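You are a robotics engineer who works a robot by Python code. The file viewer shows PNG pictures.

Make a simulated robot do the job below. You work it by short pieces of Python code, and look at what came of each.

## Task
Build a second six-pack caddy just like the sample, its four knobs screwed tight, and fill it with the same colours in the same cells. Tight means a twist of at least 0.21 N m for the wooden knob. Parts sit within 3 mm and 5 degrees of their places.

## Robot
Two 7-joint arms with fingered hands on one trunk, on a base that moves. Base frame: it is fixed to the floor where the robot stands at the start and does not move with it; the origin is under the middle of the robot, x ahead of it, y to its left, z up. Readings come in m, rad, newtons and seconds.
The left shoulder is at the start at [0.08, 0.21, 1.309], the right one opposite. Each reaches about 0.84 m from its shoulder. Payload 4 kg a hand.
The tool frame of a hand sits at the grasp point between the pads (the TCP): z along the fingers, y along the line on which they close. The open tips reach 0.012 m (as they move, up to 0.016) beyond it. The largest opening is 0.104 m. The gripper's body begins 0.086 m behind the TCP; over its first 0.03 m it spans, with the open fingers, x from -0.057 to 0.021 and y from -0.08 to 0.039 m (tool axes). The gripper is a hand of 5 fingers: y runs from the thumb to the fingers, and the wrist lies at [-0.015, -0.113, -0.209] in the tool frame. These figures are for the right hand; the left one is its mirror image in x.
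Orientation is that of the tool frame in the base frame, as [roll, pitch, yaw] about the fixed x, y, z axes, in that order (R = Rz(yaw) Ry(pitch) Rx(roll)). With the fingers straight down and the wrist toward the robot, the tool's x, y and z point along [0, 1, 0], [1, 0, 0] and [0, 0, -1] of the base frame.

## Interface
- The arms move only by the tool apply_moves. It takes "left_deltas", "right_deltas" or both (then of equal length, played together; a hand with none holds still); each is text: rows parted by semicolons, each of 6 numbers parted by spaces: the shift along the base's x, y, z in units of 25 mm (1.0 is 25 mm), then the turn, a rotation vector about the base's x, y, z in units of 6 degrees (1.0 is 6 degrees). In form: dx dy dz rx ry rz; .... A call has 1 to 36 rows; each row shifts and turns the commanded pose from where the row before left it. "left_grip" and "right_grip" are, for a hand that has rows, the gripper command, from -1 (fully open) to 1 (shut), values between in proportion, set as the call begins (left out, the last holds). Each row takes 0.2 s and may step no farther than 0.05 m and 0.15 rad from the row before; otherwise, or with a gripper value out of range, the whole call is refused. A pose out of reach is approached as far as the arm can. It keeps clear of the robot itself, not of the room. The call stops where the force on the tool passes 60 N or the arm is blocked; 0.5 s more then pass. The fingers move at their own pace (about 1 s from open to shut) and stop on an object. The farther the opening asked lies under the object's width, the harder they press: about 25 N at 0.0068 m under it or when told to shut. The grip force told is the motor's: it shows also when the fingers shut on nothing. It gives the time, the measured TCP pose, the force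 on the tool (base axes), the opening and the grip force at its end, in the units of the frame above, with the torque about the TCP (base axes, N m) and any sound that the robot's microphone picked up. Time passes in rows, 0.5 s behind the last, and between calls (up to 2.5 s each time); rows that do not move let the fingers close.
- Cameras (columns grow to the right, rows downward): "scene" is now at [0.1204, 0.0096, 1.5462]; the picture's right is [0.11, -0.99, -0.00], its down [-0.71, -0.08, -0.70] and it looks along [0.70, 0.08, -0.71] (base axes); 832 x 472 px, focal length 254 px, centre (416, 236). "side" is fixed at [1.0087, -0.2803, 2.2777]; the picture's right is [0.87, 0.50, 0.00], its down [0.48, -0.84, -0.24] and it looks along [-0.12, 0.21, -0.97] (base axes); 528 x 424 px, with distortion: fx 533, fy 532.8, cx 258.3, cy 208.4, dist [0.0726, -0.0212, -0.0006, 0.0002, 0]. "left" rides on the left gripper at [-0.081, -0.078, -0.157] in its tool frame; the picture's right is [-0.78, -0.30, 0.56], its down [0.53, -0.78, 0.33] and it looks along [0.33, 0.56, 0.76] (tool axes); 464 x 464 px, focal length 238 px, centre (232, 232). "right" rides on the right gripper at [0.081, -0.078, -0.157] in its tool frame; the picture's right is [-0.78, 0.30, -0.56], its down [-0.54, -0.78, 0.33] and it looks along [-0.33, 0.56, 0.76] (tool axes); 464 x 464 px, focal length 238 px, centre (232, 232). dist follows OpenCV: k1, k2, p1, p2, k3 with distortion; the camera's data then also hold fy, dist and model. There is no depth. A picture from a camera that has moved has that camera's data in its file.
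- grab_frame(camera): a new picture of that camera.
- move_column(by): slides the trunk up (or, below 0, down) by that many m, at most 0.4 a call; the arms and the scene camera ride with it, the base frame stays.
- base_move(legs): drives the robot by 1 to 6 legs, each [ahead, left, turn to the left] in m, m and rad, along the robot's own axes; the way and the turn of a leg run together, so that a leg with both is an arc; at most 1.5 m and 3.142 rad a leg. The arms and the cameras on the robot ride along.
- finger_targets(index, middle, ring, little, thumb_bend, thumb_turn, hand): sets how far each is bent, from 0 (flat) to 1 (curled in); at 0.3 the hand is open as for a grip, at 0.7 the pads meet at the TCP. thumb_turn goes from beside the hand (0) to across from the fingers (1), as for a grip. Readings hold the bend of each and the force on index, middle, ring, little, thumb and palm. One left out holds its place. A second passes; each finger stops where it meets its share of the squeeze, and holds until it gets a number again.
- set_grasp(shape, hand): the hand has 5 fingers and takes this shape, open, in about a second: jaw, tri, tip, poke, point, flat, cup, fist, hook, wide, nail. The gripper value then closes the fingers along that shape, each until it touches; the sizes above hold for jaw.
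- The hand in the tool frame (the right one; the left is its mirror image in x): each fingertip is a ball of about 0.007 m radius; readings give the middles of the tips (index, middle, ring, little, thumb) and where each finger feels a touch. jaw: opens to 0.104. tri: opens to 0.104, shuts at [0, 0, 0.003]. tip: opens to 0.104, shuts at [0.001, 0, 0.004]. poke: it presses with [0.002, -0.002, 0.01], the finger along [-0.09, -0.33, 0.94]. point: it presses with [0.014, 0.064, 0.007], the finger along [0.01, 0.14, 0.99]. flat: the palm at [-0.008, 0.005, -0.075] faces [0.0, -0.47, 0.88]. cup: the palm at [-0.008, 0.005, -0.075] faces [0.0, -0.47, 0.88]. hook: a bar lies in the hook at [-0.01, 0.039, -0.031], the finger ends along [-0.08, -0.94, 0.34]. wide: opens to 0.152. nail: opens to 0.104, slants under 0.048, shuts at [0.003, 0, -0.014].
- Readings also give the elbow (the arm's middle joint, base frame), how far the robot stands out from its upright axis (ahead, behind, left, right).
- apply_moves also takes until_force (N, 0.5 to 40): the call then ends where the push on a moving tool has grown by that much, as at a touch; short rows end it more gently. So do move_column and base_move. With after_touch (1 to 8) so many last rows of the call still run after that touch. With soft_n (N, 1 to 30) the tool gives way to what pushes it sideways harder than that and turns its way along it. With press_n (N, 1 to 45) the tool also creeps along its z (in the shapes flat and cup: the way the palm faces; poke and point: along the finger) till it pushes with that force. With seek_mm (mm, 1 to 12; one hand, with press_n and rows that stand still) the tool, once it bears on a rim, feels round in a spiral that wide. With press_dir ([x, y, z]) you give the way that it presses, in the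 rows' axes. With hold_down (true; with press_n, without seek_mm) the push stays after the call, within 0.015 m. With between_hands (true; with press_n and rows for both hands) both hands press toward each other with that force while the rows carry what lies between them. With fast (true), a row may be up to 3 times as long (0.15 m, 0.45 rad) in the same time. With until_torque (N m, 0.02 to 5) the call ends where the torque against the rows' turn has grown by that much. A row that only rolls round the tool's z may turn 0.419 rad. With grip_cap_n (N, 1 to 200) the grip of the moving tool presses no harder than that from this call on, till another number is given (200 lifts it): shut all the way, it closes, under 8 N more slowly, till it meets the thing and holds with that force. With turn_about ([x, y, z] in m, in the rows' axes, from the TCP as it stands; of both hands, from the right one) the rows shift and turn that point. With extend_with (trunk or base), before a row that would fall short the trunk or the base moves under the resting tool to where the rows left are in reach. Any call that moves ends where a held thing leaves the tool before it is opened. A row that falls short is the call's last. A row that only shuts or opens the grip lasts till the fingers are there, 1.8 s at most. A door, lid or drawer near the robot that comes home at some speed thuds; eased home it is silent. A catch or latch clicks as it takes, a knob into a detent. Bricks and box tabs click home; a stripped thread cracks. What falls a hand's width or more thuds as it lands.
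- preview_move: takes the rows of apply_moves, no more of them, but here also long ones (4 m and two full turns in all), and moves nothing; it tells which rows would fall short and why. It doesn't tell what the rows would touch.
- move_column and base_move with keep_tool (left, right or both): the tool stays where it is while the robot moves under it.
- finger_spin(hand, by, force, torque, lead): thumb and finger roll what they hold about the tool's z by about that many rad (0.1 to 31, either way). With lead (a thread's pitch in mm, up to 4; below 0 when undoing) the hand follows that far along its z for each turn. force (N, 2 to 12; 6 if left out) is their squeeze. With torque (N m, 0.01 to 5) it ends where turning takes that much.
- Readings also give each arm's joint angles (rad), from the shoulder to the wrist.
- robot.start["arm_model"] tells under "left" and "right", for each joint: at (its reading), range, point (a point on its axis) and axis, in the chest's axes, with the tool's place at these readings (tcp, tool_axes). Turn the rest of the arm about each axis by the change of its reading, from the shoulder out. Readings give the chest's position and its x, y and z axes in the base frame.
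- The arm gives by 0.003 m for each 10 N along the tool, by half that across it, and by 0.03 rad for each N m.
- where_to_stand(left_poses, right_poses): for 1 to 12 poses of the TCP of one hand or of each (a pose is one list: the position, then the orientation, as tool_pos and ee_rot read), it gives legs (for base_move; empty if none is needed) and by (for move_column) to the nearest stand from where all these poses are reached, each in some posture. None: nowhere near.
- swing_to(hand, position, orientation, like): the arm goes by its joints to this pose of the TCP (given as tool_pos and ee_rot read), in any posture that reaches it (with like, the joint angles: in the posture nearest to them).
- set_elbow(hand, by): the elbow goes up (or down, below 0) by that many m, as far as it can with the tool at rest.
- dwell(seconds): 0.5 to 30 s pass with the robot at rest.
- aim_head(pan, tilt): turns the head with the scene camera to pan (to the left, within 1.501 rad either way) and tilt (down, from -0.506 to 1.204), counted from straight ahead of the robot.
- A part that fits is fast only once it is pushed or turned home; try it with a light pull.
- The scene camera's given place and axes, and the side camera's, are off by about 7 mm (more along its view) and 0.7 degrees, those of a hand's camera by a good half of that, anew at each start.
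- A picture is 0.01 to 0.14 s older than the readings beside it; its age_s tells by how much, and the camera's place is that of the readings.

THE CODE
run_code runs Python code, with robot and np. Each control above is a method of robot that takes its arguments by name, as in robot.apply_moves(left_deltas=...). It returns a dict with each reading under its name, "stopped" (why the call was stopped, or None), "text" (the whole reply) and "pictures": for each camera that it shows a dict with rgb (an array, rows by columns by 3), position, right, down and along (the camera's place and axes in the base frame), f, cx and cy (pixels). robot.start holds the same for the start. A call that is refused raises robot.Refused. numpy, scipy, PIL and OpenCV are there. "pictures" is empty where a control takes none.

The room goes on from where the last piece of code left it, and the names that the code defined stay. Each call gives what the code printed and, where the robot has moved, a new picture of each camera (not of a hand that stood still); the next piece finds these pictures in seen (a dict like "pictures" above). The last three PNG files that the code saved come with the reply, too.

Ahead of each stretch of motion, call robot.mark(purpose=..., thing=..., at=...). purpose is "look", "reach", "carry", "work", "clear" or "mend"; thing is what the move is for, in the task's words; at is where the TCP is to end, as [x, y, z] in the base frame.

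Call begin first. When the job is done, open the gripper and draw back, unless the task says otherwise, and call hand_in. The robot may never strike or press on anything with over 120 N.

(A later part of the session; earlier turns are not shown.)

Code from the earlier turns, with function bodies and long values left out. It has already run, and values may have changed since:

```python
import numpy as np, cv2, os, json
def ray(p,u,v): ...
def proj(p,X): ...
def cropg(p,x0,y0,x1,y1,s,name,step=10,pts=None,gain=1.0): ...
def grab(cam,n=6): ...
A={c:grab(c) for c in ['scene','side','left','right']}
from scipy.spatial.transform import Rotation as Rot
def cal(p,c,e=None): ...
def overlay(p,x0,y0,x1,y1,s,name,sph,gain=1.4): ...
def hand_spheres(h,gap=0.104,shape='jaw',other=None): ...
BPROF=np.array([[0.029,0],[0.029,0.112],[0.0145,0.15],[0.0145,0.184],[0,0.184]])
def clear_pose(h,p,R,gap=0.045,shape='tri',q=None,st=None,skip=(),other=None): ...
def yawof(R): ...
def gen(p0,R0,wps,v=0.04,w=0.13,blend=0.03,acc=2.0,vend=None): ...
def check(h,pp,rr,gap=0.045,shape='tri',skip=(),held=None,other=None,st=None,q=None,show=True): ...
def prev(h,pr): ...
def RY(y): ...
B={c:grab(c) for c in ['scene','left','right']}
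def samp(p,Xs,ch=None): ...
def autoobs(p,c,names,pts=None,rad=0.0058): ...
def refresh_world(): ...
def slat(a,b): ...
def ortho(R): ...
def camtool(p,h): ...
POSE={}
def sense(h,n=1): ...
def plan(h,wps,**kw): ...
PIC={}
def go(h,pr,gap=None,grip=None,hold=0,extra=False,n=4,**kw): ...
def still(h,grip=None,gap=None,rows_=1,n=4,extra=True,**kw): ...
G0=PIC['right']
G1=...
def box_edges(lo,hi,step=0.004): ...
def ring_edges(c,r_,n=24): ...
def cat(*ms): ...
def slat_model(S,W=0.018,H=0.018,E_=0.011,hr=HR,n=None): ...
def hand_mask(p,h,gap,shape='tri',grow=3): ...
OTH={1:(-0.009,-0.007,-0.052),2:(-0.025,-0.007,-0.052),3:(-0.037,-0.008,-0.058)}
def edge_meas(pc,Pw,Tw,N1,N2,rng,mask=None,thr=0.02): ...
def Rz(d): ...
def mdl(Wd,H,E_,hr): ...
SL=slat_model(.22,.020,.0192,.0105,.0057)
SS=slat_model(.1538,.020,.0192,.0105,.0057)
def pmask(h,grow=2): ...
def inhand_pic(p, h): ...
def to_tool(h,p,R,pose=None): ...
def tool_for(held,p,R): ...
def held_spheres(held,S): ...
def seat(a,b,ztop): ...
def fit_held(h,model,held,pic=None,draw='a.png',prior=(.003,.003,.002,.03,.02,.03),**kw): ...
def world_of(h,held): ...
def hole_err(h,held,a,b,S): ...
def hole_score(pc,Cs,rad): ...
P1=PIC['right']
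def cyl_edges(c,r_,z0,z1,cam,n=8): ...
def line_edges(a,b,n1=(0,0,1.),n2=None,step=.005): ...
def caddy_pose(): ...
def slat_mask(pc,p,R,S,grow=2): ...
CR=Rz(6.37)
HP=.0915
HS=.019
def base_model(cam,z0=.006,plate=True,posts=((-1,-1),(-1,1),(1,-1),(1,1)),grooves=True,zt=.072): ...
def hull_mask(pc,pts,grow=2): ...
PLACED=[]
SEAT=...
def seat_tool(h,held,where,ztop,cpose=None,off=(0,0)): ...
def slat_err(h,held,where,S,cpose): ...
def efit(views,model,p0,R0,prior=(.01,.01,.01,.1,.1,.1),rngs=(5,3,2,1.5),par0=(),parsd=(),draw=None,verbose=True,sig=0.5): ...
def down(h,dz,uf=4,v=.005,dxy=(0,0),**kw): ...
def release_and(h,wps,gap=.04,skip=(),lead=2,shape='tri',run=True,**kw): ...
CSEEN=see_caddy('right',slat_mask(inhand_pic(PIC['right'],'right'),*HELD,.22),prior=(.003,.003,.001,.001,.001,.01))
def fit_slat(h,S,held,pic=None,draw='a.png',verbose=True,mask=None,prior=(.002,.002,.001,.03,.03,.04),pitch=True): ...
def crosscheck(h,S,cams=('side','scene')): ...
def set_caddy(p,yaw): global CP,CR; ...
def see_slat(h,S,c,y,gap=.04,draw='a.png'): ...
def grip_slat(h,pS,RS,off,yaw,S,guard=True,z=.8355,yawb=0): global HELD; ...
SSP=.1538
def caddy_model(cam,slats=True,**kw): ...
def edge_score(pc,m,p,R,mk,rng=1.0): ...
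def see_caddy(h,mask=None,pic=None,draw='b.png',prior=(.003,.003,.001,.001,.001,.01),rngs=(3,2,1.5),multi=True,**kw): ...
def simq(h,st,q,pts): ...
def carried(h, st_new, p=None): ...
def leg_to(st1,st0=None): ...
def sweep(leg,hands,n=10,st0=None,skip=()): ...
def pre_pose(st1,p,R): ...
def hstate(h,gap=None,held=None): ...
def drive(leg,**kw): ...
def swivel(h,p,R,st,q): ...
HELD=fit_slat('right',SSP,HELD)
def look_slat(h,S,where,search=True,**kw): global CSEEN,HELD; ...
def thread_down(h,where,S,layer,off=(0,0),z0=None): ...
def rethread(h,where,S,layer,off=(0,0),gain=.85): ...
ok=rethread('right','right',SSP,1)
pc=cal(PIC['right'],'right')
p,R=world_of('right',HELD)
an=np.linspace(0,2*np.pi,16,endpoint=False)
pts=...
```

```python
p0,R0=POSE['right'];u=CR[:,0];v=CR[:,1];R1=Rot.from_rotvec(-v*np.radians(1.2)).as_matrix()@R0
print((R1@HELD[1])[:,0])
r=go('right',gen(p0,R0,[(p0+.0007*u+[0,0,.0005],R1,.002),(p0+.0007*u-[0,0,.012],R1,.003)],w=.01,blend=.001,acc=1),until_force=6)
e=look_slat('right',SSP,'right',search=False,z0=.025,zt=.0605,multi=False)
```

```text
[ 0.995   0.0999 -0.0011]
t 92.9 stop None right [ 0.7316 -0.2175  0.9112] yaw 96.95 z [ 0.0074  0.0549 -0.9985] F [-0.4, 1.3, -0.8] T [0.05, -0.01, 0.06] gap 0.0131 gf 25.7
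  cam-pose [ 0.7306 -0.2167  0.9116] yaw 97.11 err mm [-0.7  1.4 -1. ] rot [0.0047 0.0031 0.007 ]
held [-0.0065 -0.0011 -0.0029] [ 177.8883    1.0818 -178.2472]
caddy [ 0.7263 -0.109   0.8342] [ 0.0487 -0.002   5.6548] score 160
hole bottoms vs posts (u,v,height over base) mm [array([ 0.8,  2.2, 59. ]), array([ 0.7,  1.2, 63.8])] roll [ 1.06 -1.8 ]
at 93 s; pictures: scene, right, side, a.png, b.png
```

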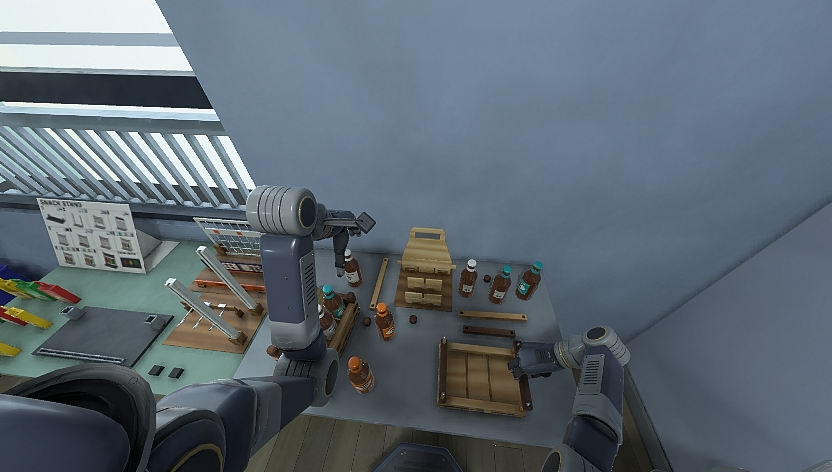

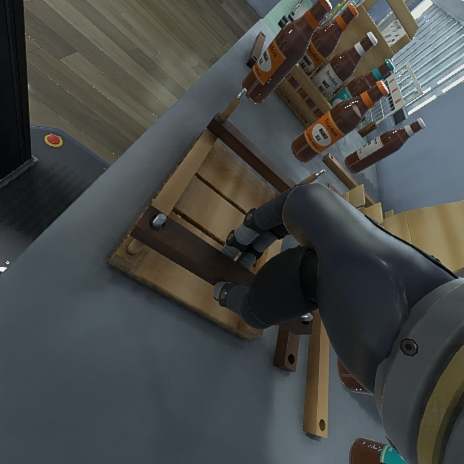

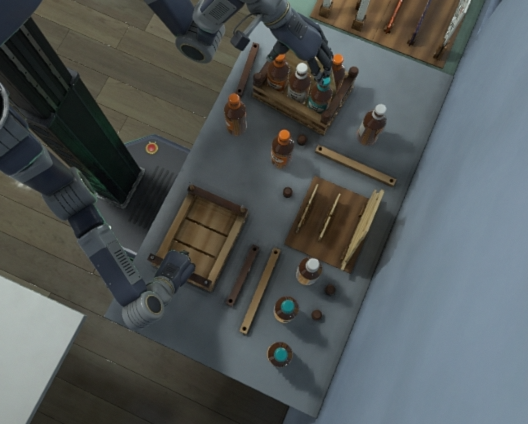

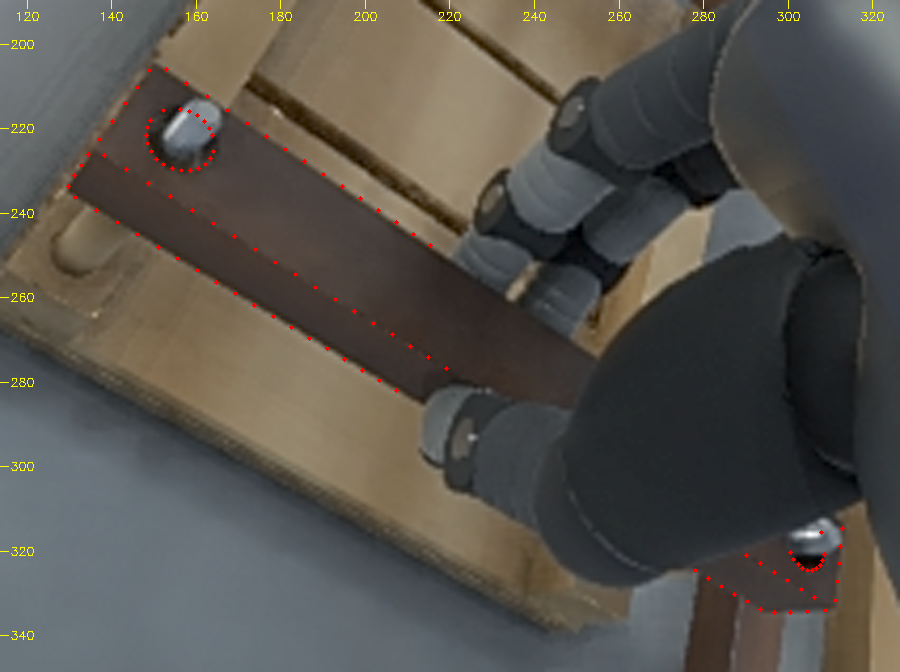

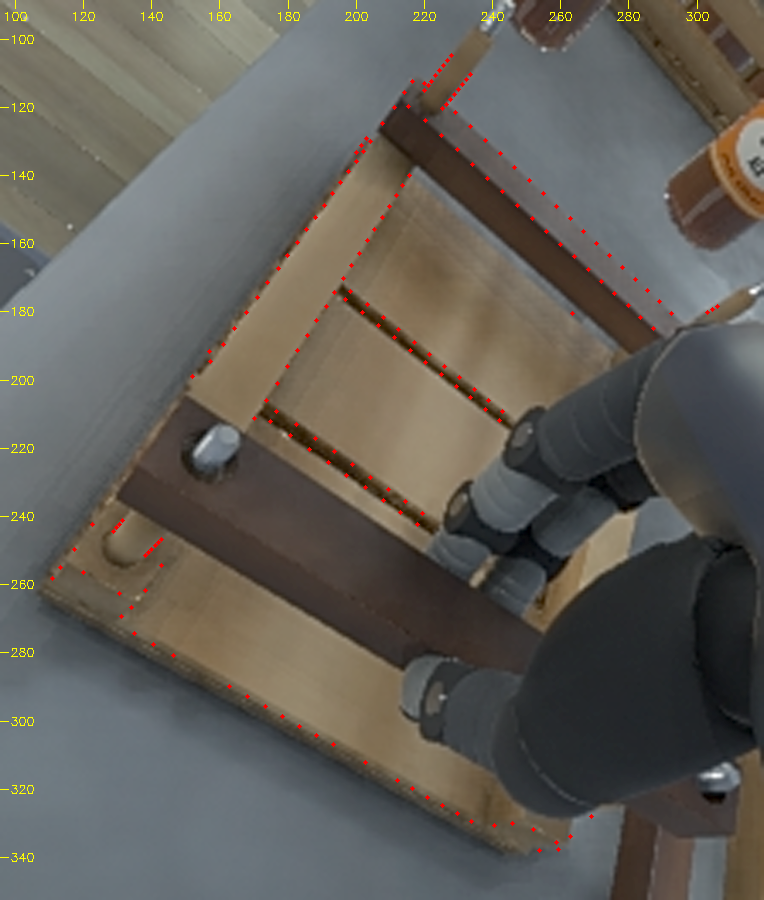

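```python
ZB=.8323;HP=.0905;set_caddy([.7266,-.1085],5.6)
p0,R0=POSE['right'];R1=Rot.from_rotvec(v*np.radians(1.2)).as_matrix()@R0
r=go('right',gen(p0,R0,[(p0-.0003*u-.0005*v-[0,0,.012],R1),(p0-.0003*u-.0005*v-[0,0,.049],R1)],v=.005,blend=.001,acc=1),until_force=4)
e=look_slat('right',SSP,'right',search=False,z0=.044,multi=False)
c2,y2=slat('L2r','L2l');d2=Rz(y2)[:,0];g=c2+.012*d2;p0,R0=POSE['right']
pr,cl=release_and('right',[(p0+[0,0,.075],RY(94)),([.82,-.18,.965],RY(55)),([g[0]-.012,g[1],.93],RY(y2-90)),([g[0]-.002,g[1],.875],RY(y2-90))],blend=.025,gap=.033);prev('right',pr)
```

```text
t 95.7 stop stopped in row 11 (right hand): the force on the tool changed by as much as was asked; the commanded pose now lies on the row's line, as far along as the tool got right [ 0.7319 -0.2186  0.8685] yaw 97.14 z [-0.0074  0.051  -0.9987] F [-1.5, 0.9, 0.9] T [-0.03, -0.03, 0.05] gap 0.0131 gf 25.0
  cam-pose [ 0.7312 -0.218   0.8687] yaw 97.10 err mm [ 0.9 -0.9  6.1] rot [-0.0013 -0.0063  0.0006]
held [-0.0067 -0.0009 -0.0029] [ 177.1927    1.198  -178.0756]
caddy [ 0.7269 -0.1096  0.834 ] [ 0.0292 -0.0381  5.5459] score 160
hole bottoms vs posts (u,v,height over base) mm [array([ 0.9,  1.4, 17.2]), array([ 0.9,  0.3, 20. ])] roll [ 0.24 -1.06]
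rows 17 ikerr 0.000 marg 0.26 q_end [-0.08  0.4   0.18  0.8   0.03 -0.56 -0.16] [(0.009, 'T1', 'f1', 17), (0.031, 'Pfr', 'th', 8), (0.052, 'W1', 'f0', 17), (0.057, 'Pnr', 'f0', 1)]
every row is in reach
at 96 s; pictures: scene, right, side, a.png, b.png
```

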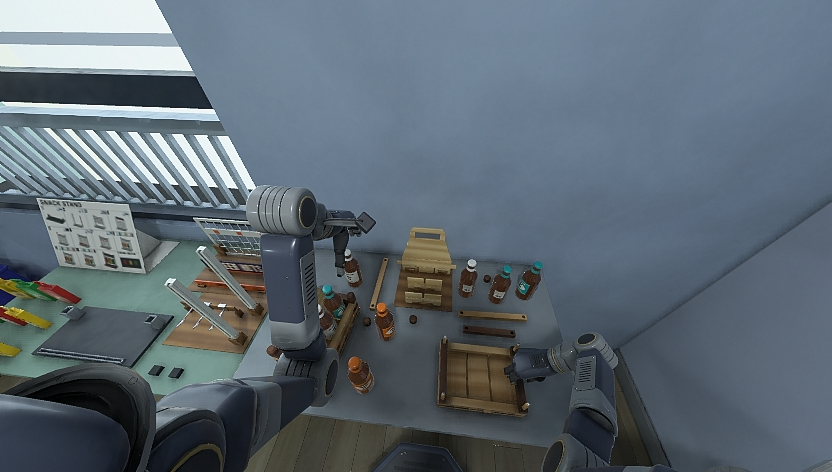

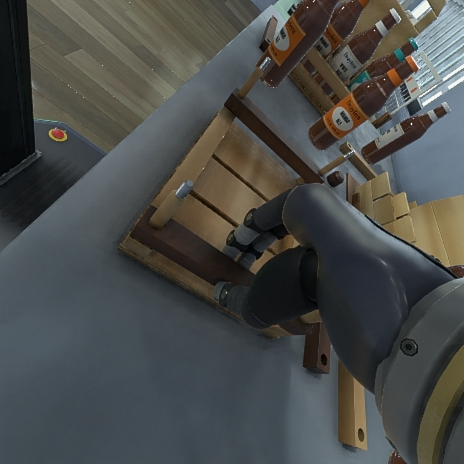

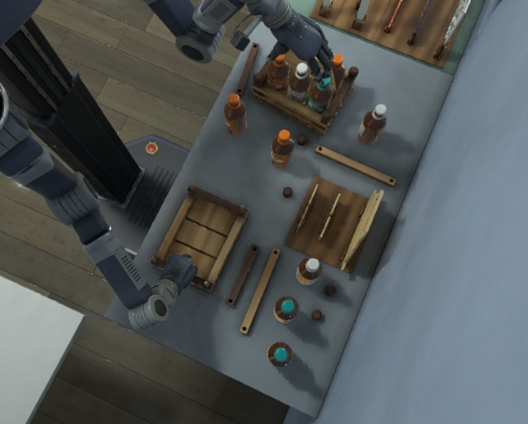

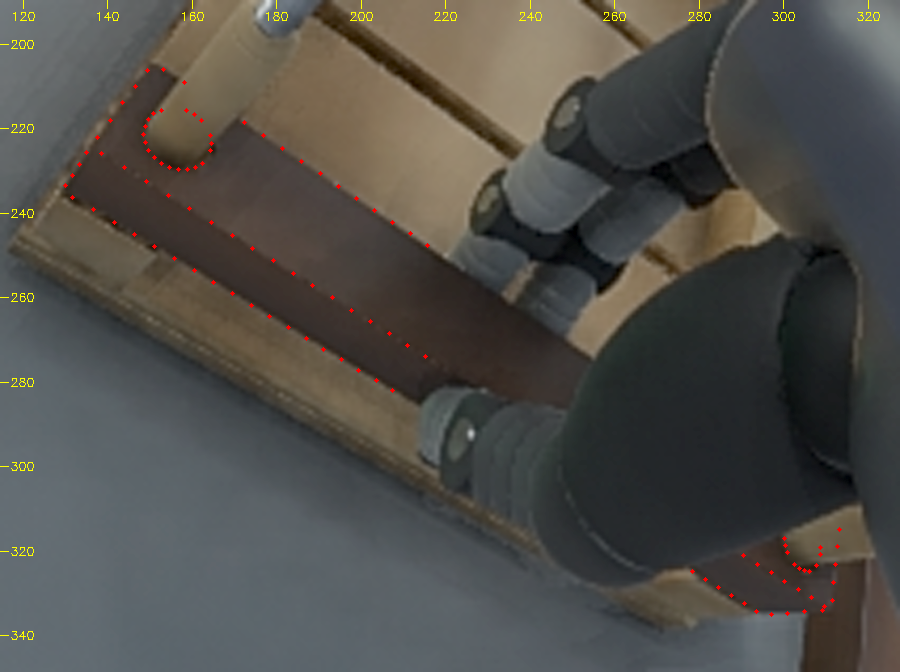

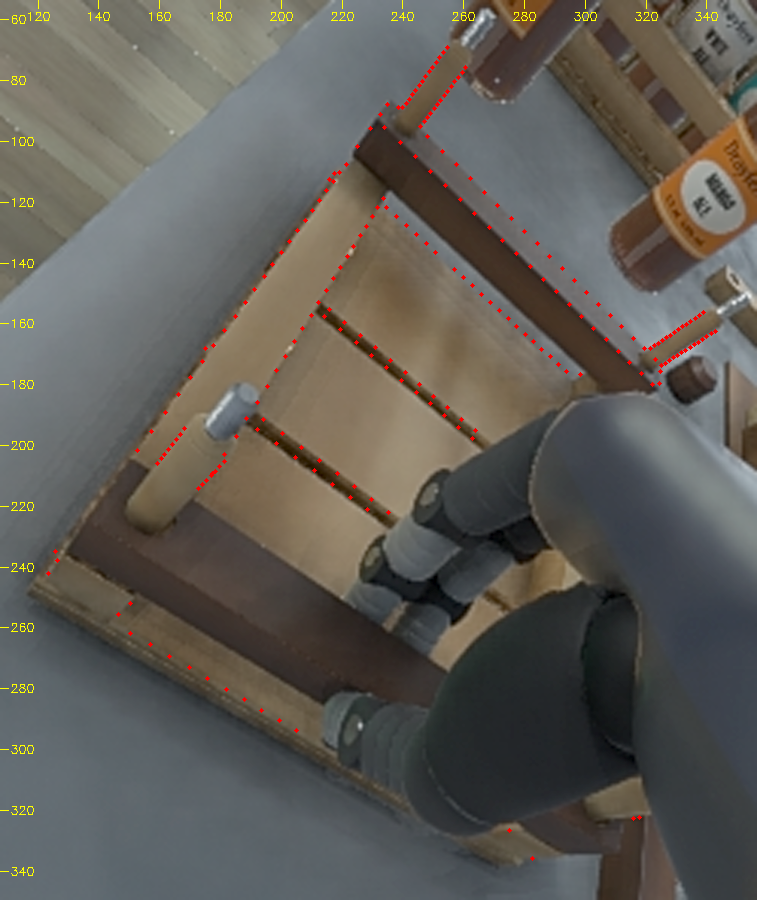

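```python
PLACED.append((SSP,SEAT['right'][0]+[0,0,2*HS],SEAT['right'][1]))
pc=inhand_pic(G0,'right')
def onx(pc,u_,v_,x):
    o,d=ray(pc,u_,v_);return o+d*(x-o[0])/d[0]
print('gap .04 PIP',[onx(pc,252.5,207.5,x) for x in(.015,.018,.021)],'DIP',[onx(pc,234,226,x) for x in(.014,.017)])
print('open PIP',[onx(inhand_pic(A['right'],'right'),259,203,x) for x in(.015,.018,.021)])
c_,r_,n_=hand_spheres('right',.04,'tri',OTH);print([ (np.round(a,3),round(b,4)) for a,b,n in zip(c_,r_,n_) if n=='f0'])
sph=[(c_,r_,n_)];overlay(pc,200,170,340,340,6,'a.png',[(c_[[i for i,n in enumerate(n_) if n[0] in 'ft']],r_[[i for i,n in enumerate(n_) if n[0] in 'ft']],None)])
SC=cal(grab('scene'),'scene');SD=cal(grab('side'),'side');p,R=POSE['right'];c_,r_,n_=hand_spheres('right',.013,'tri',OTH)
overlay(SD,140,235,215,310,12,'b.png',[(c_@R.T+p,r_,n_)]);overlay(SC,495,335,570,395,12,'c.png',[(c_@R.T+p,r_,n_)])
```

```text
gap .04 PIP [array([ 0.015 ,  0.045 , -0.0274]), array([ 0.018 ,  0.0393, -0.0333]), array([ 0.021 ,  0.0337, -0.0392])] DIP [array([ 0.014 ,  0.0369, -0.0037]), array([ 0.017 ,  0.0317, -0.0105])]
open PIP [array([ 0.015 ,  0.0454, -0.0355]), array([ 0.018 ,  0.0397, -0.041 ]), array([ 0.021 ,  0.034 , -0.0465])]
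[(array([0.006, 0.027, 0.004]), np.float64(0.007)), (array([ 0.007,  0.032, -0.006]), np.float64(0.0076)), (array([ 0.008,  0.036, -0.016]), np.float64(0.0082)), (array([ 0.008,  0.041, -0.026]), np.float64(0.0088)), (array([ 0.009,  0.045, -0.035]), np.float64(0.0094)), (array([ 0.01 ,  0.039, -0.049]), np.float64(0.0105)), (array([ 0.011,  0.032, -0.062]), np.float64(0.0105)), (array([ 0.012,  0.026, -0.076]), np.float64(0.0105))]
at 96 s; pictures: a.png, b.png, c.png
```

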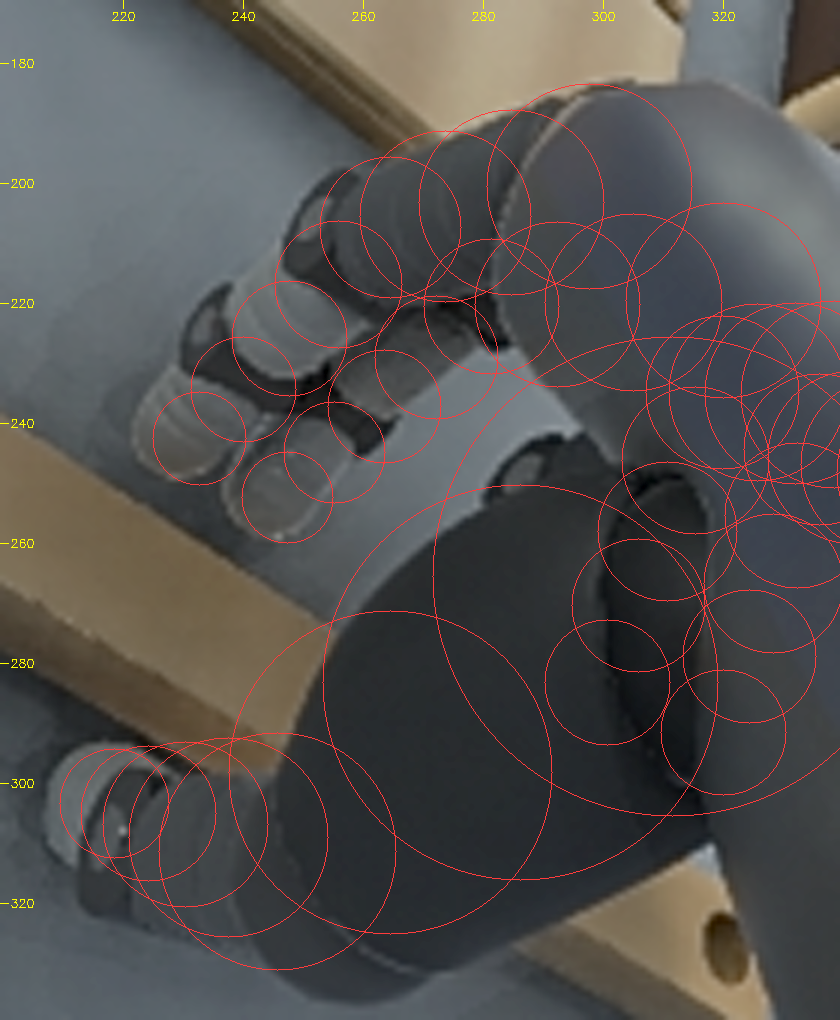

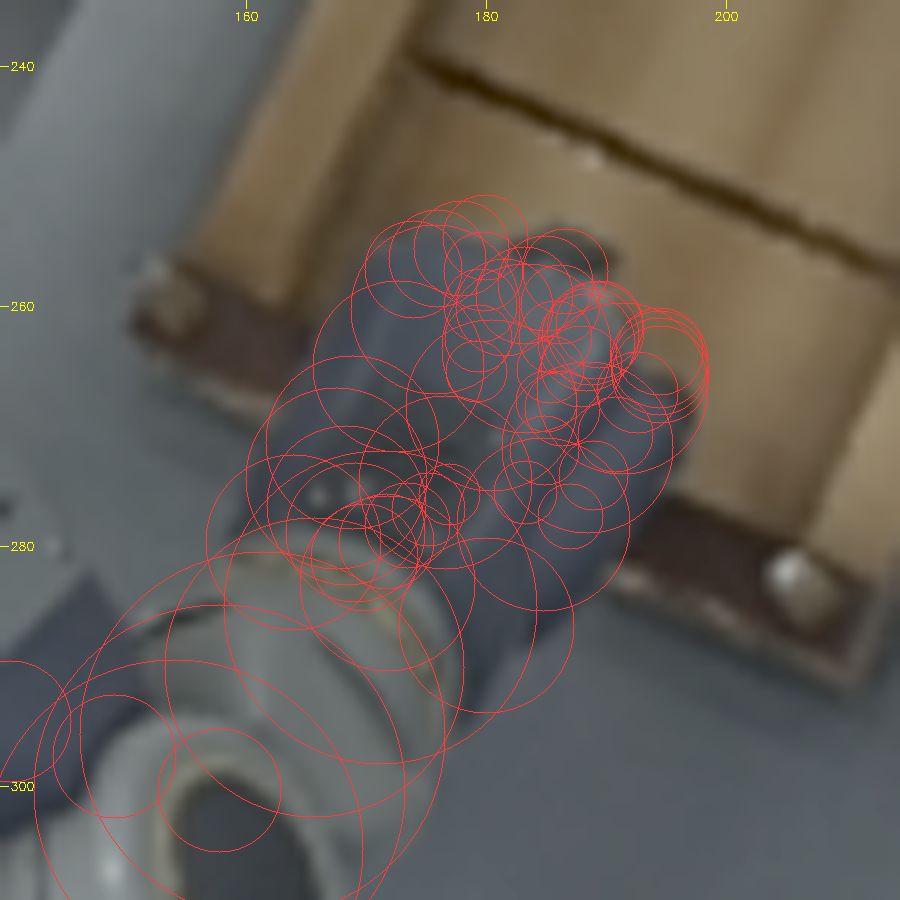

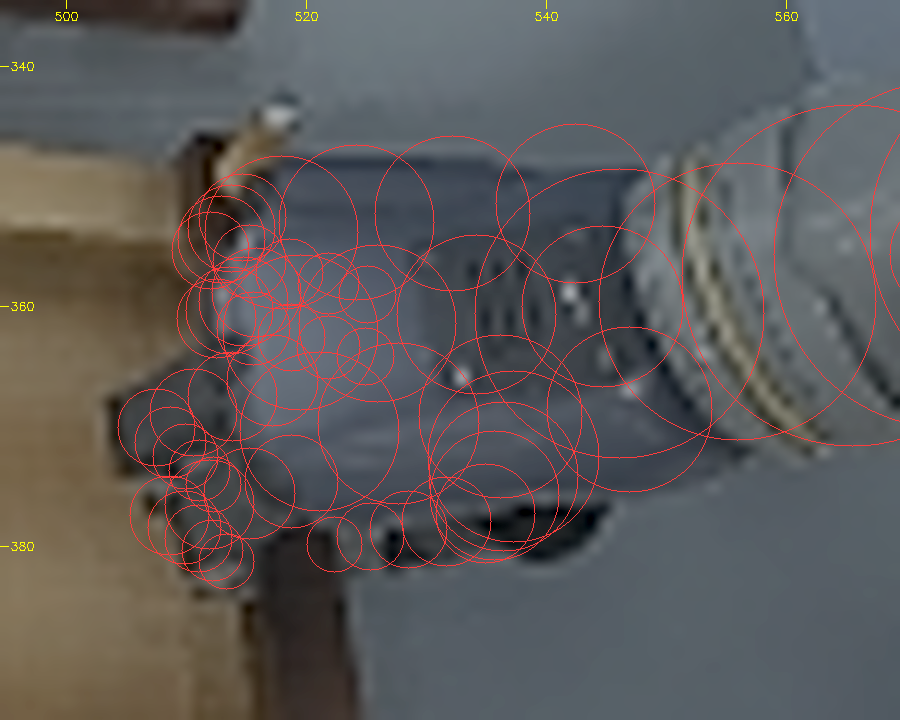

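```python
_hs=hand_spheres
def hand_spheres(h,gap=0.104,shape='jaw',other=None):
    c,rr,n=_hs(h,gap,shape,other);c=c.copy();i1=[i for i,k in enumerate(n) if k=='f1'];c[i1[2:6],1]+=np.array([.001,.003,.0035,.002]);return c,rr,n
BPROF[:2,0]=.030
def RYL(y,lean): return RY(y)@Rot.from_euler('x',-lean,degrees=True).as_matrix()
print(RYL(0,3)[:,2])
g=c2+.016*d2;Rg=RYL(y2-90,3);p0,R0=POSE['right']
pr,cl=release_and('right',[(p0+[0,0,.075],RY(94)),([.82,-.18,.965],RY(55)),([g[0]-.014,g[1],.93],Rg),([g[0]-.003,g[1],.872],Rg)],blend=.025,gap=.034)
print(clear_pose('right',[g[0],g[1],.8355],Rg,.034,other=OTH)[:2])
robot.mark(purpose='reach',thing='third long slat',at=[float(g[0]),float(g[1]),0.836])
r=go('right',pr,gap=.034,extra=True);pS,RS=see_slat('right',.22,c2,y2,gap=.034)
```

```text
[ 0.0523  0.     -0.9986]
rows 17 ikerr 0.000 marg 0.26 q_end [-0.09  0.37  0.17  0.82  0.04 -0.49 -0.15] [(0.01, 'T1', 'f1', 17), (0.031, 'Pfr', 'th', 8), (0.05, 'W1', 'f0', 17), (0.057, 'Pnr', 'f0', 1)]
[(0.007, 'T1', 'f1'), (0.048, 'W1', 'f0')]
t 100.7 stop None right [ 0.9353 -0.1351  0.8698] yaw 7.39 z [ 0.0475  0.0112 -0.9988] F [-0.1, -0.5, 0.4] T [0.01, 0.0, 0.0] gap 0.0353 gf 0.0
  q [-0.082, 0.363, 0.166, 0.819, 0.052, -0.485, -0.162] elbow [0.5251, -0.1797, 1.1706] chest [0.3451, 0.002, 1.4586] ff [0.0, 0.1, 0.0, 0.0, 0.0, 0.1] tips [[0.0086, 0.0229, 0.004], [-0.0088, 0.0226, 0.003], [-0.0246, -0.0063, -0.0547], [-0.0364, -0.0083, -0.0622], [-0.0002, -0.025, 0.0031]]
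  cam-pose [ 0.9353 -0.1332  0.8693] yaw 7.39 err mm [ 0.4  0.7 -2.7] rot [ 0.0032  0.005  -0.0017]
fit n 183 med 0.08 d [ 0.0013 -0.0001 -0.0008  0.0001 -0.      0.0011] sd [0.0001 0.0001 0.0002 0.001  0.001  0.0007]
[ 0.94   -0.1485  0.8385] [ 0.9401 -0.1498  0.8393] [ 0.0059 -0.0009 97.5697]
at 101 s; pictures: scene, right, side, a.png
```

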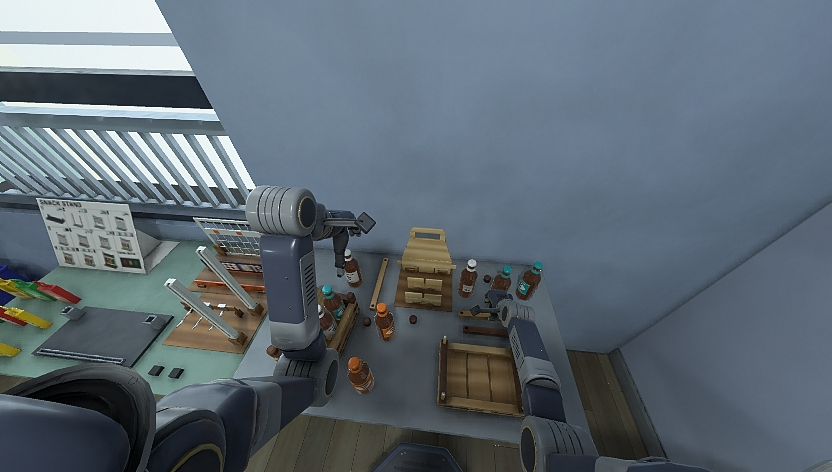

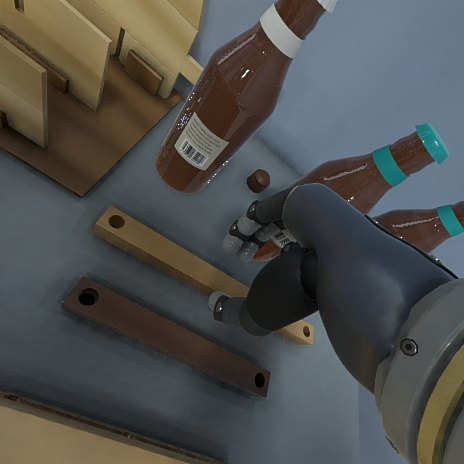

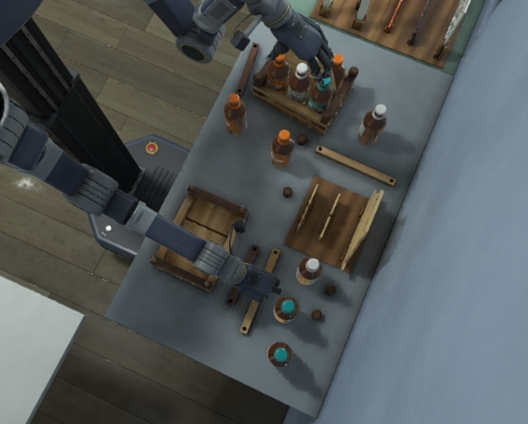

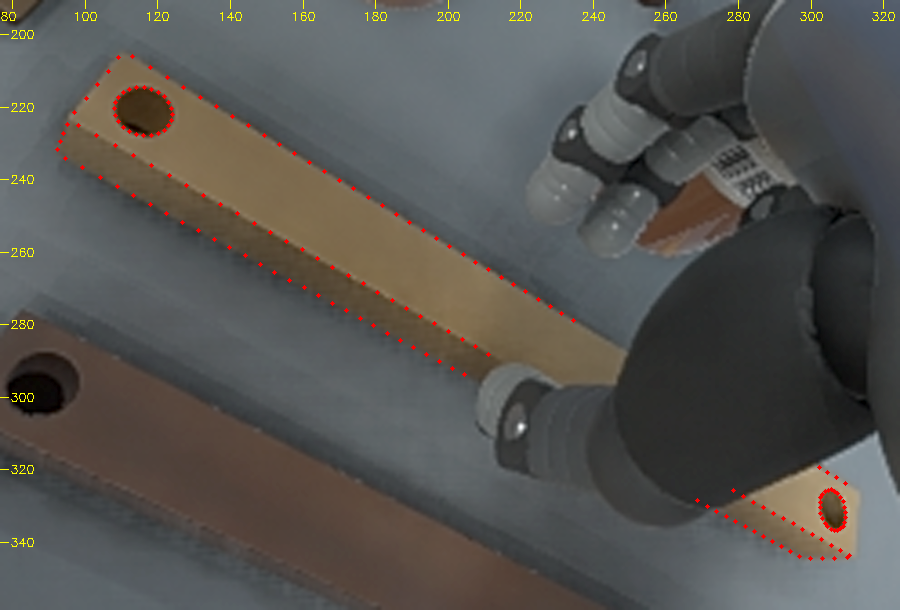

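```python
def grip_slat(h,pS,RS,off,Rg,S,guard=True,z=.8355,dxy=(0,0)):
    global HELD
    g=pS+off*RS[:,0];pr=plan(h,[([g[0]+dxy[0],g[1]+dxy[1],z],Rg)],v=.005 if guard else .02,acc=1 if guard else 2)
    r=go(h,pr,**(dict(until_force=2.5) if guard else {}))
    if r['stopped'] or abs(r[h+'_ft_force'][2])>3: return False
    h0=to_tool(h,pS,RS);r=still(h,grip=1);HELD=fit_slat(h,S,h0,prior=(.003,.003,.001,.03,.001,.04),pitch=False);return True
ok=grip_slat('right',pS,RS,.015,Rg,.22,dxy=(-.0005,0))
if ok:
    tp,tR=seat_tool('right',HELD,'near',HP+HS+.009);print(tp,yawof(tR));p0,R0=POSE['right']
    pr=plan('right',[(p0+[-.006,0,.05],R0,.025),([.885,-.128,.975],R0),(tp+[0,0,.025],tR),(tp,tR,.012)],blend=.025,v=.035,w=.10,acc=2.5)
    cl,_=check('right',*pr,gap=.015,held=held_spheres(HELD,.22),other=OTH);pv=prev('right',pr)
    if 'every row' in pv['text'] and cl>.003:
        robot.mark(purpose='carry',thing='third long slat onto the near posts',at=[float(tp[0]),float(tp[1]),0.887])
        r=go('right',pr,extra=True);e=look_slat('right',.22,'near',z0=.044)
```

```text
t 102.8 stop None right [ 0.9368 -0.1352  0.8366] yaw 7.39 z [ 0.0477  0.0102 -0.9988] F [0.1, -0.9, 0.1] T [0.01, -0.03, 0.01] gap 0.0353 gf 0.1
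  cam-pose [ 0.936  -0.1359  0.8373] yaw 7.24 err mm [-1.5 -2.3  1.8] rot [ 0.0036  0.0039 -0.0044]
t 104.1 stop None right [ 0.9367 -0.1352  0.8365] yaw 7.39 z [ 0.0477  0.0102 -0.9988] F [-0.5, -0.3, 0.5] T [0.02, -0.03, 0.0] gap 0.0175 gf 24.8
  q [-0.058, 0.428, 0.157, 0.611, 0.082, -0.344, -0.206] elbow [0.5467, -0.1789, 1.1783] chest [0.3447, 0.0022, 1.4586] ff [5.5, 6.0, 0.1, 0.0, 11.7, 0.0] tips [[0.0083, 0.0146, 0.0039], [-0.0085, 0.0145, 0.0023], [-0.0248, -0.0067, -0.0574], [-0.0363, -0.0077, -0.0628], [-0.0002, -0.0165, 0.0023]]
  cam-pose [ 0.936  -0.1359  0.8373] yaw 7.25
fit n 137 med 0.07 d [-0.0025  0.0039  0.001   0.007  -0.0001 -0.0338] sd [0.0001 0.0002 0.0004 0.0057 0.001  0.0009]
held [-0.0156 -0.001  -0.0024] [-176.7959   -0.3107    0.0351]
[ 0.6496 -0.1004  0.9486] 5.6352006665513965
rows 16 ikerr 0.000 marg 0.54 q_end [-0.19 -0.61 -0.17  1.86 -0.49 -0.63  0.6 ] [(0.006, 'Pnl', 'held', 16), (0.006, 'Pnr', 'held', 16), (0.012, 'T1', 'f1', 1), (0.033, 'Pfr', 'held', 8)]
every row is in reach
t 107.7 stop None right [ 0.6516 -0.1     0.9487] yaw 5.74 z [ 0.0592  0.007  -0.9982] F [0.8, 0.5, -0.1] T [0.02, -0.01, 0.02] gap 0.0147 gf 25.0
  q [-0.18, -0.604, -0.175, 1.857, -0.497, -0.625, 0.6] elbow [0.2653, -0.2521, 1.2247] chest [0.3428, 0.0021, 1.459] ff [11.0, 10.8, 0.0, 0.1, 21.7, 0.0] tips [[0.0092, 0.0126, 0.0043], [-0.0084, 0.014, 0.0031], [-0.0257, -0.0045, -0.0655], [-0.0373, -0.0063, -0.0714], [-0.0002, -0.0165, 0.0023]]
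  cam-pose [ 0.6513 -0.098   0.9492] yaw 5.68 err mm [1.7 2.4 0.6] rot [-0.0056 -0.0044  0.0005]
held [-0.0155 -0.0006 -0.0026] [-176.6905    0.303    -0.0849]
caddy [ 0.7271 -0.1081  0.8333] [ 0.0004 -0.0114  5.5944] score 192
hole bottoms vs posts (u,v,height over base) mm [array([ 2.1,  2. , 98.9]), array([ 1.3,  2. , 99.9])] roll [-0.11 -0.26]
at 108 s; pictures: scene, right, side, a.png, b.png
```

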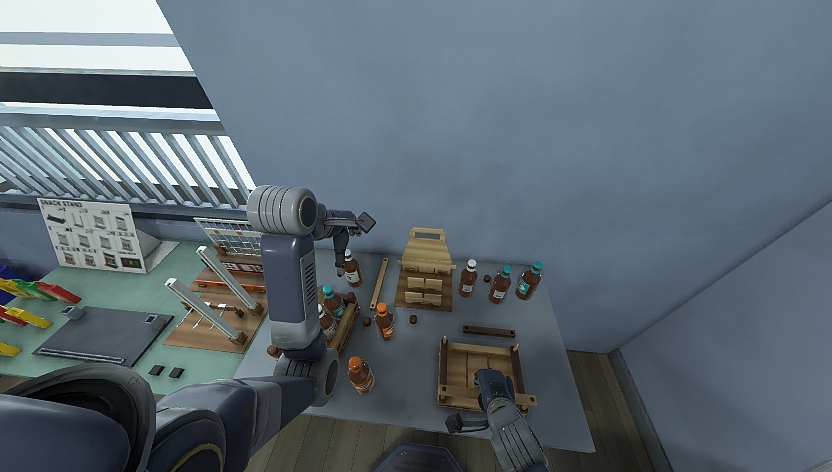

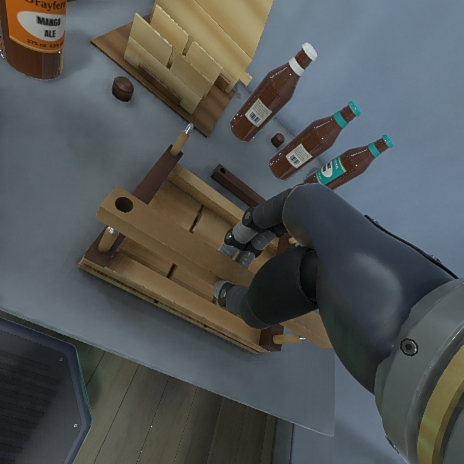

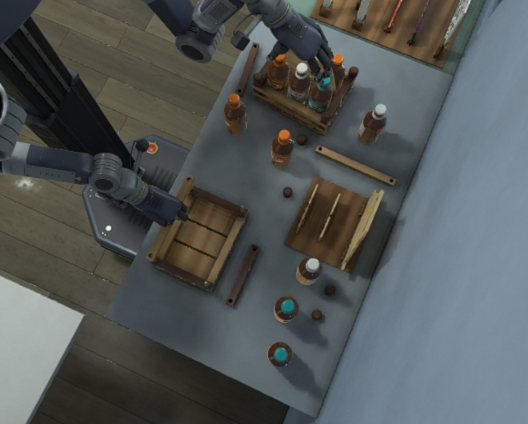

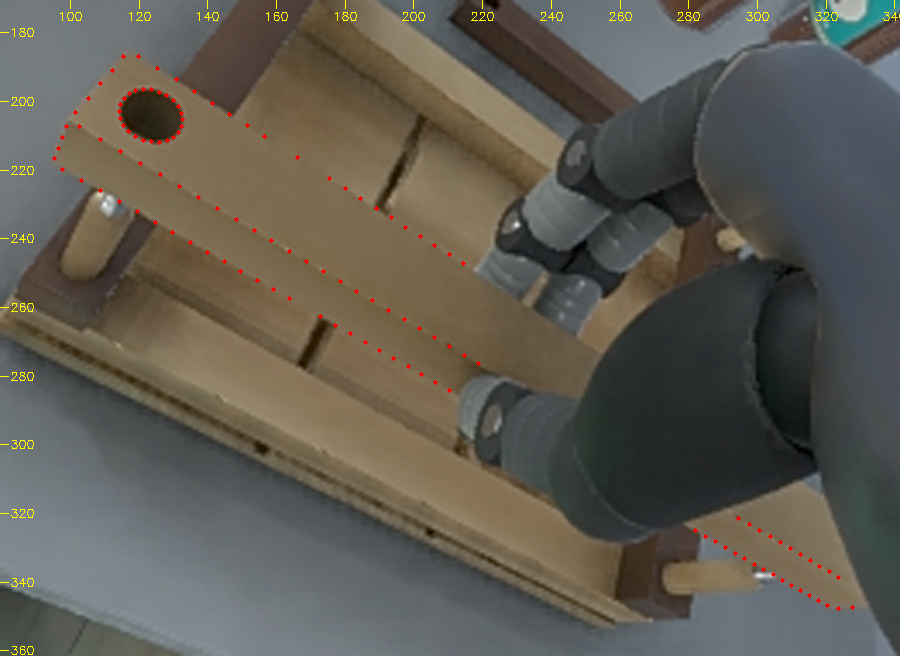

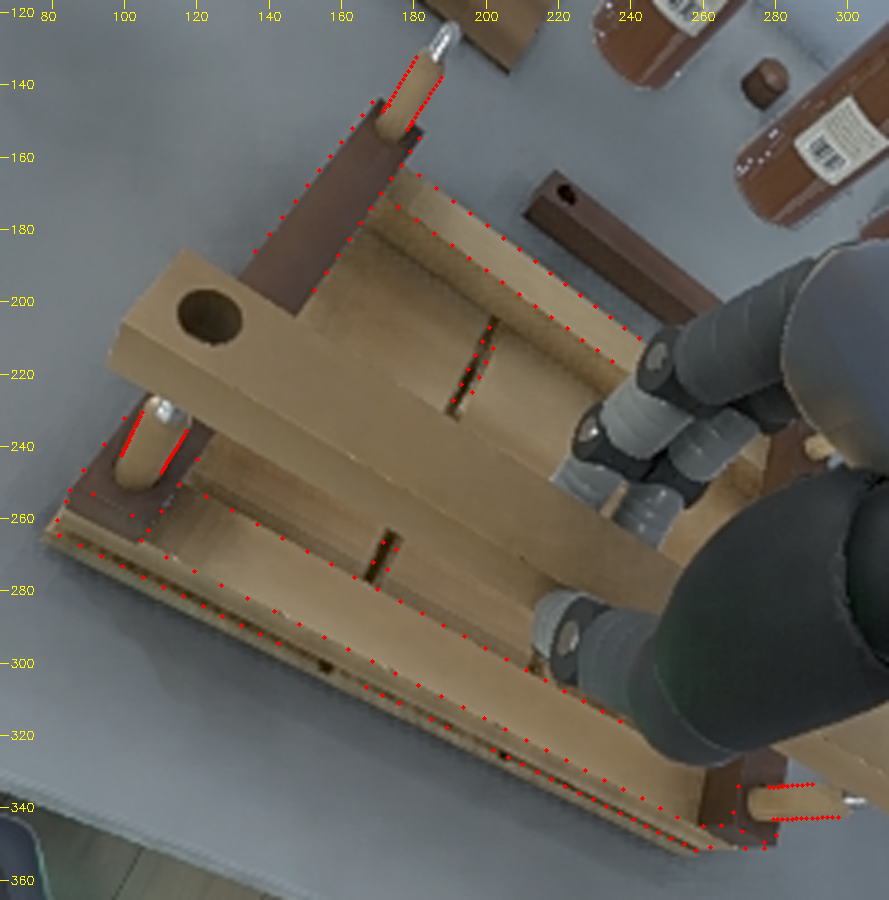

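```python
def onto_studs(h,where,S,layer,off=(0,0),gain=.85):
    p,R=POSE[h];tp,tR=seat_tool(h,HELD,where,HP+HS+.003,CSEEN,off=off);tp[:2]=p[:2]+gain*(tp-p)[:2]
    r=go(h,plan(h,[(tp,tR,.003),(tp-[0,0,.011],tR,.005)],w=.02,blend=.001,acc=1),until_force=4)
    e=look_slat(h,S,where,search=False,z0=.006+HS*layer,multi=False);return not r['stopped'] and e[:,2].max()<89
def rethread(h,where,S,layer,off=(0,0),gain=.8):
    p,R=POSE[h];e=slat_err(h,HELD,where,S,CSEEN);z=e[:,2].mean()/1000;tp,tR=seat_tool(h,HELD,where,max(z-.002,.0785)+HS,CSEEN,off=off);tp[:2]=p[:2]+gain*(tp-p)[:2]
    tp2=tp.copy();tp2[2]-=max(z-.002,.0785)-HS*layer+.004
    r=go(h,plan(h,[(tp,tR,.002),(tp-[0,0,.008],tR,.003),(tp2,tR,.005)],w=.008,blend=.001,acc=1),until_force=5)
    e=look_slat(h,S,where,search=False,z0=min(.025+HS*layer,.07),multi=False);return abs(e[:,2].mean()-1000*HS*layer)<3.5
ok=onto_studs('right','near',.22,2,off=(-.0002,0))
if ok: ok=rethread('right','near',.22,2,off=(-.0003,0))
print(ok)
```

```text
t 109.3 stop None right [ 0.6507 -0.1015  0.9333] yaw 5.74 z [ 0.0592  0.007  -0.9982] F [-0.5, 1.1, -0.4] T [0.0, -0.01, -0.01] gap 0.0147 gf 25.2
  cam-pose [ 0.6496 -0.1015  0.9329] yaw 5.70 err mm [-0.3 -1.7  0.7] rot [ 0.0043 -0.0016  0.0035]
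held [-0.0155 -0.0006 -0.0023] [-176.6368    0.3821   -0.0817]
caddy [ 0.7274 -0.1096  0.8331] [-0.0177 -0.0028  5.6006] score 152
hole bottoms vs posts (u,v,height over base) mm [array([ 0. ,  0.2, 82.5]), array([-0.8,  0.2, 83.8])] roll [-0.06 -0.31]
hole bottoms vs posts (u,v,height over base) mm [array([ 0. ,  0.2, 82.5]), array([-0.8,  0.2, 83.8])] roll [-0.06 -0.31]
t 112.5 stop stopped in row 13 (right hand): the force on the tool changed by as much as was asked; the commanded pose now lies on the row's line, as far along as the tool got right [ 0.6511 -0.1016  0.8886] yaw 5.66 z [ 0.0611 -0.003  -0.9981] F [-0.5, -0.2, 0.8] T [-0.01, 0.01, -0.06] gap 0.0146 gf 24.9
  cam-pose [ 0.6512 -0.1002  0.8888] yaw 5.72 err mm [1.5 1.4 5.1] rot [-0.0012 -0.0005  0.0034]
held [-0.0153 -0.0008 -0.0025] [-176.5277    0.188     0.2585]
caddy [ 0.7298 -0.1084  0.8312] [-0.0042 -0.0262  5.5752] score 121
hole bottoms vs posts (u,v,height over base) mm [array([-1.7,  0.5, 41.7]), array([-1.2,  0.5, 40.7])] roll [0.09 0.25]
True
at 112 s; pictures: scene, right, side, a.png, b.png
```

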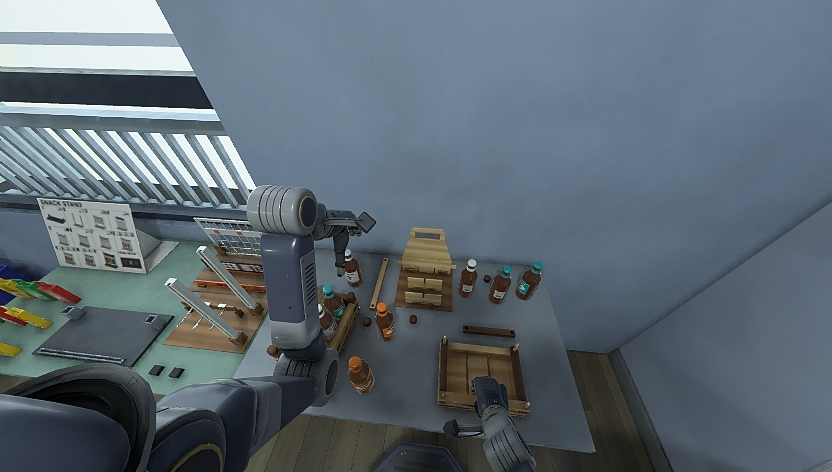

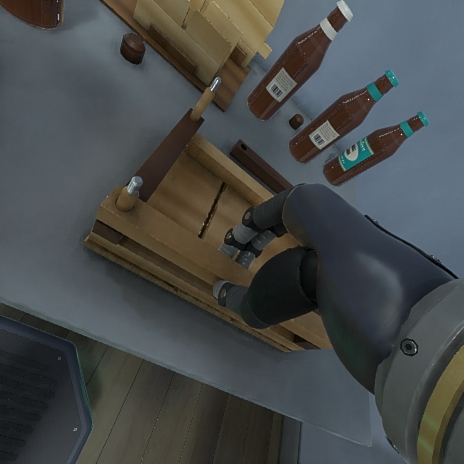

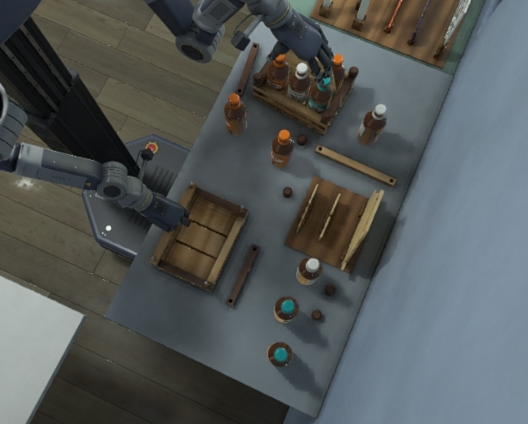

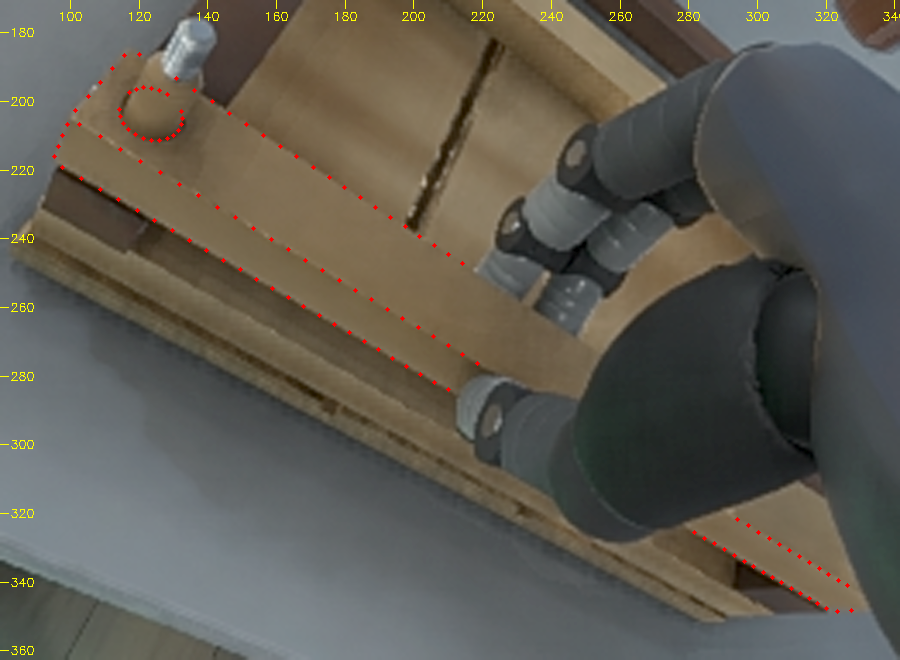

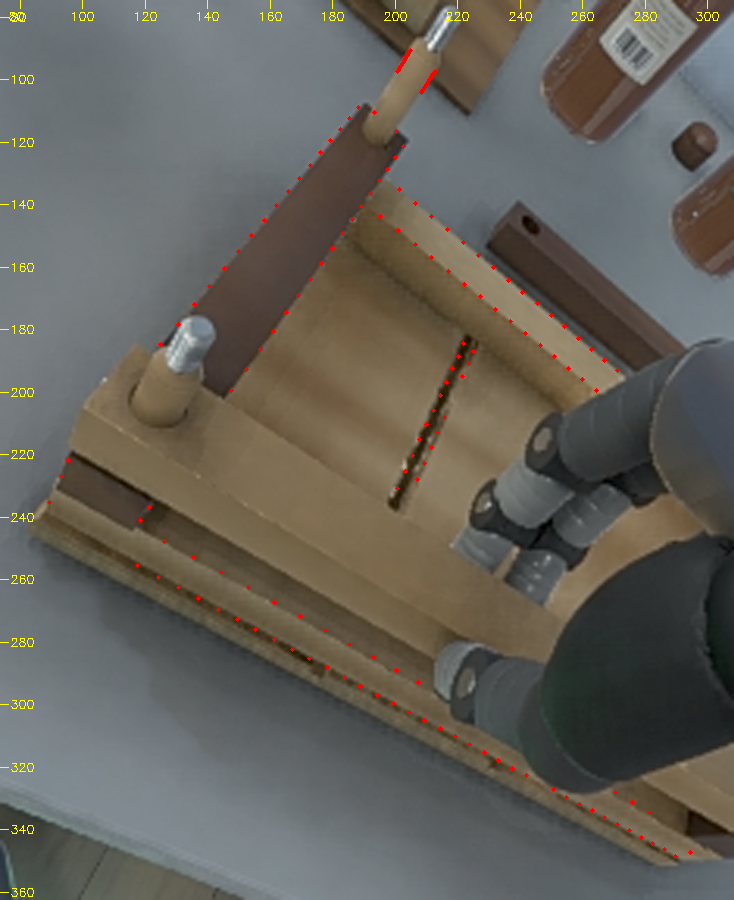

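```python
HS=.0195;PLACED=[(S,np.array([p[0],p[1],round(p[2]/.019)*HS]),R) for S,p,R in PLACED];PLACED.append((.22,SEAT['near'][0]+[0,0,3*HS],SEAT['near'][1]))
set_caddy([.7275,-.109],5.6)
def prism_edges(poly,t,step=.004,holes_=()):
    # outline in (x,z), counter-clockwise, thickness t along y
    ms=[]
    for pl in (poly,)+tuple(holes_):
        n=len(pl)
        for i in range(n):
            a,b=np.array(pl[i],float),np.array(pl[(i+1)%n],float);d=b-a;nn=np.array([d[1],0,-d[0]])/np.linalg.norm(d)
            k=step if np.isscalar(step) else None
            for s in(-1,1):
                m=8 if k is None else max(2,int(round(np.linalg.norm(d)/k)));tt=(np.arange(m)+.5)/m
                ms.append([np.stack([a[0]+tt*d[0],np.full(m,s*t/2),a[1]+tt*d[1]],1),np.tile(np.array([d[0],0,d[1]])/np.linalg.norm(d),(m,1)),np.tile([0,s*1.,0],(m,1)),np.tile(nn,(m,1))])
    return cat(*ms)
def div_model(L=.131,H=.070,t=.005,nw=.010,nd=.035,step=None):
    return prism_edges([(-L/2,-H),(L/2,-H),(L/2,0),(nw/2,0),(nw/2,-nd),(-nw/2,-nd),(-nw/2,0),(-L/2,0)],t,step)
views=[(cal(p,'right'),None) for p in(A['right'],B['right'],P1,PIC['right'])]+[(cal(A['left'],'left'),None),(cal(B['left'],'left'),None)]
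v1=efit(views,div_model,np.array([.942,.1045,.895]),Rz(96),prior=(.003,.003,.003,.02,.003,.02),rngs=(3,2,1.5),par0=(.131,.07,.005,.01,.035),parsd=(.002,)*5,draw=[None,None,'a.png',None,'b.png']);print(v1[0],Rot.from_matrix(v1[1]).as_euler('xyz',True),v1[2])
cropg(G1,340,60,464,215,7,'c.png',10,gain=1.4)
```

```text
fit n 505 med 0.24 d [ 0.0008 -0.0012  0.0003  0.061   0.0019 -0.0119  0.1326  0.0694  0.0002
  0.0074  0.0325] sd [0.0001 0.0002 0.0002 0.0058 0.0021 0.003  0.0003 0.0004 0.0002 0.0002
 0.0003]
[0.9431 0.1055 0.8953] [ 3.4945  0.1268 95.3241] [0.1326 0.0694 0.0002 0.0074 0.0325]
at 112 s; pictures: a.png, b.png, c.png
```

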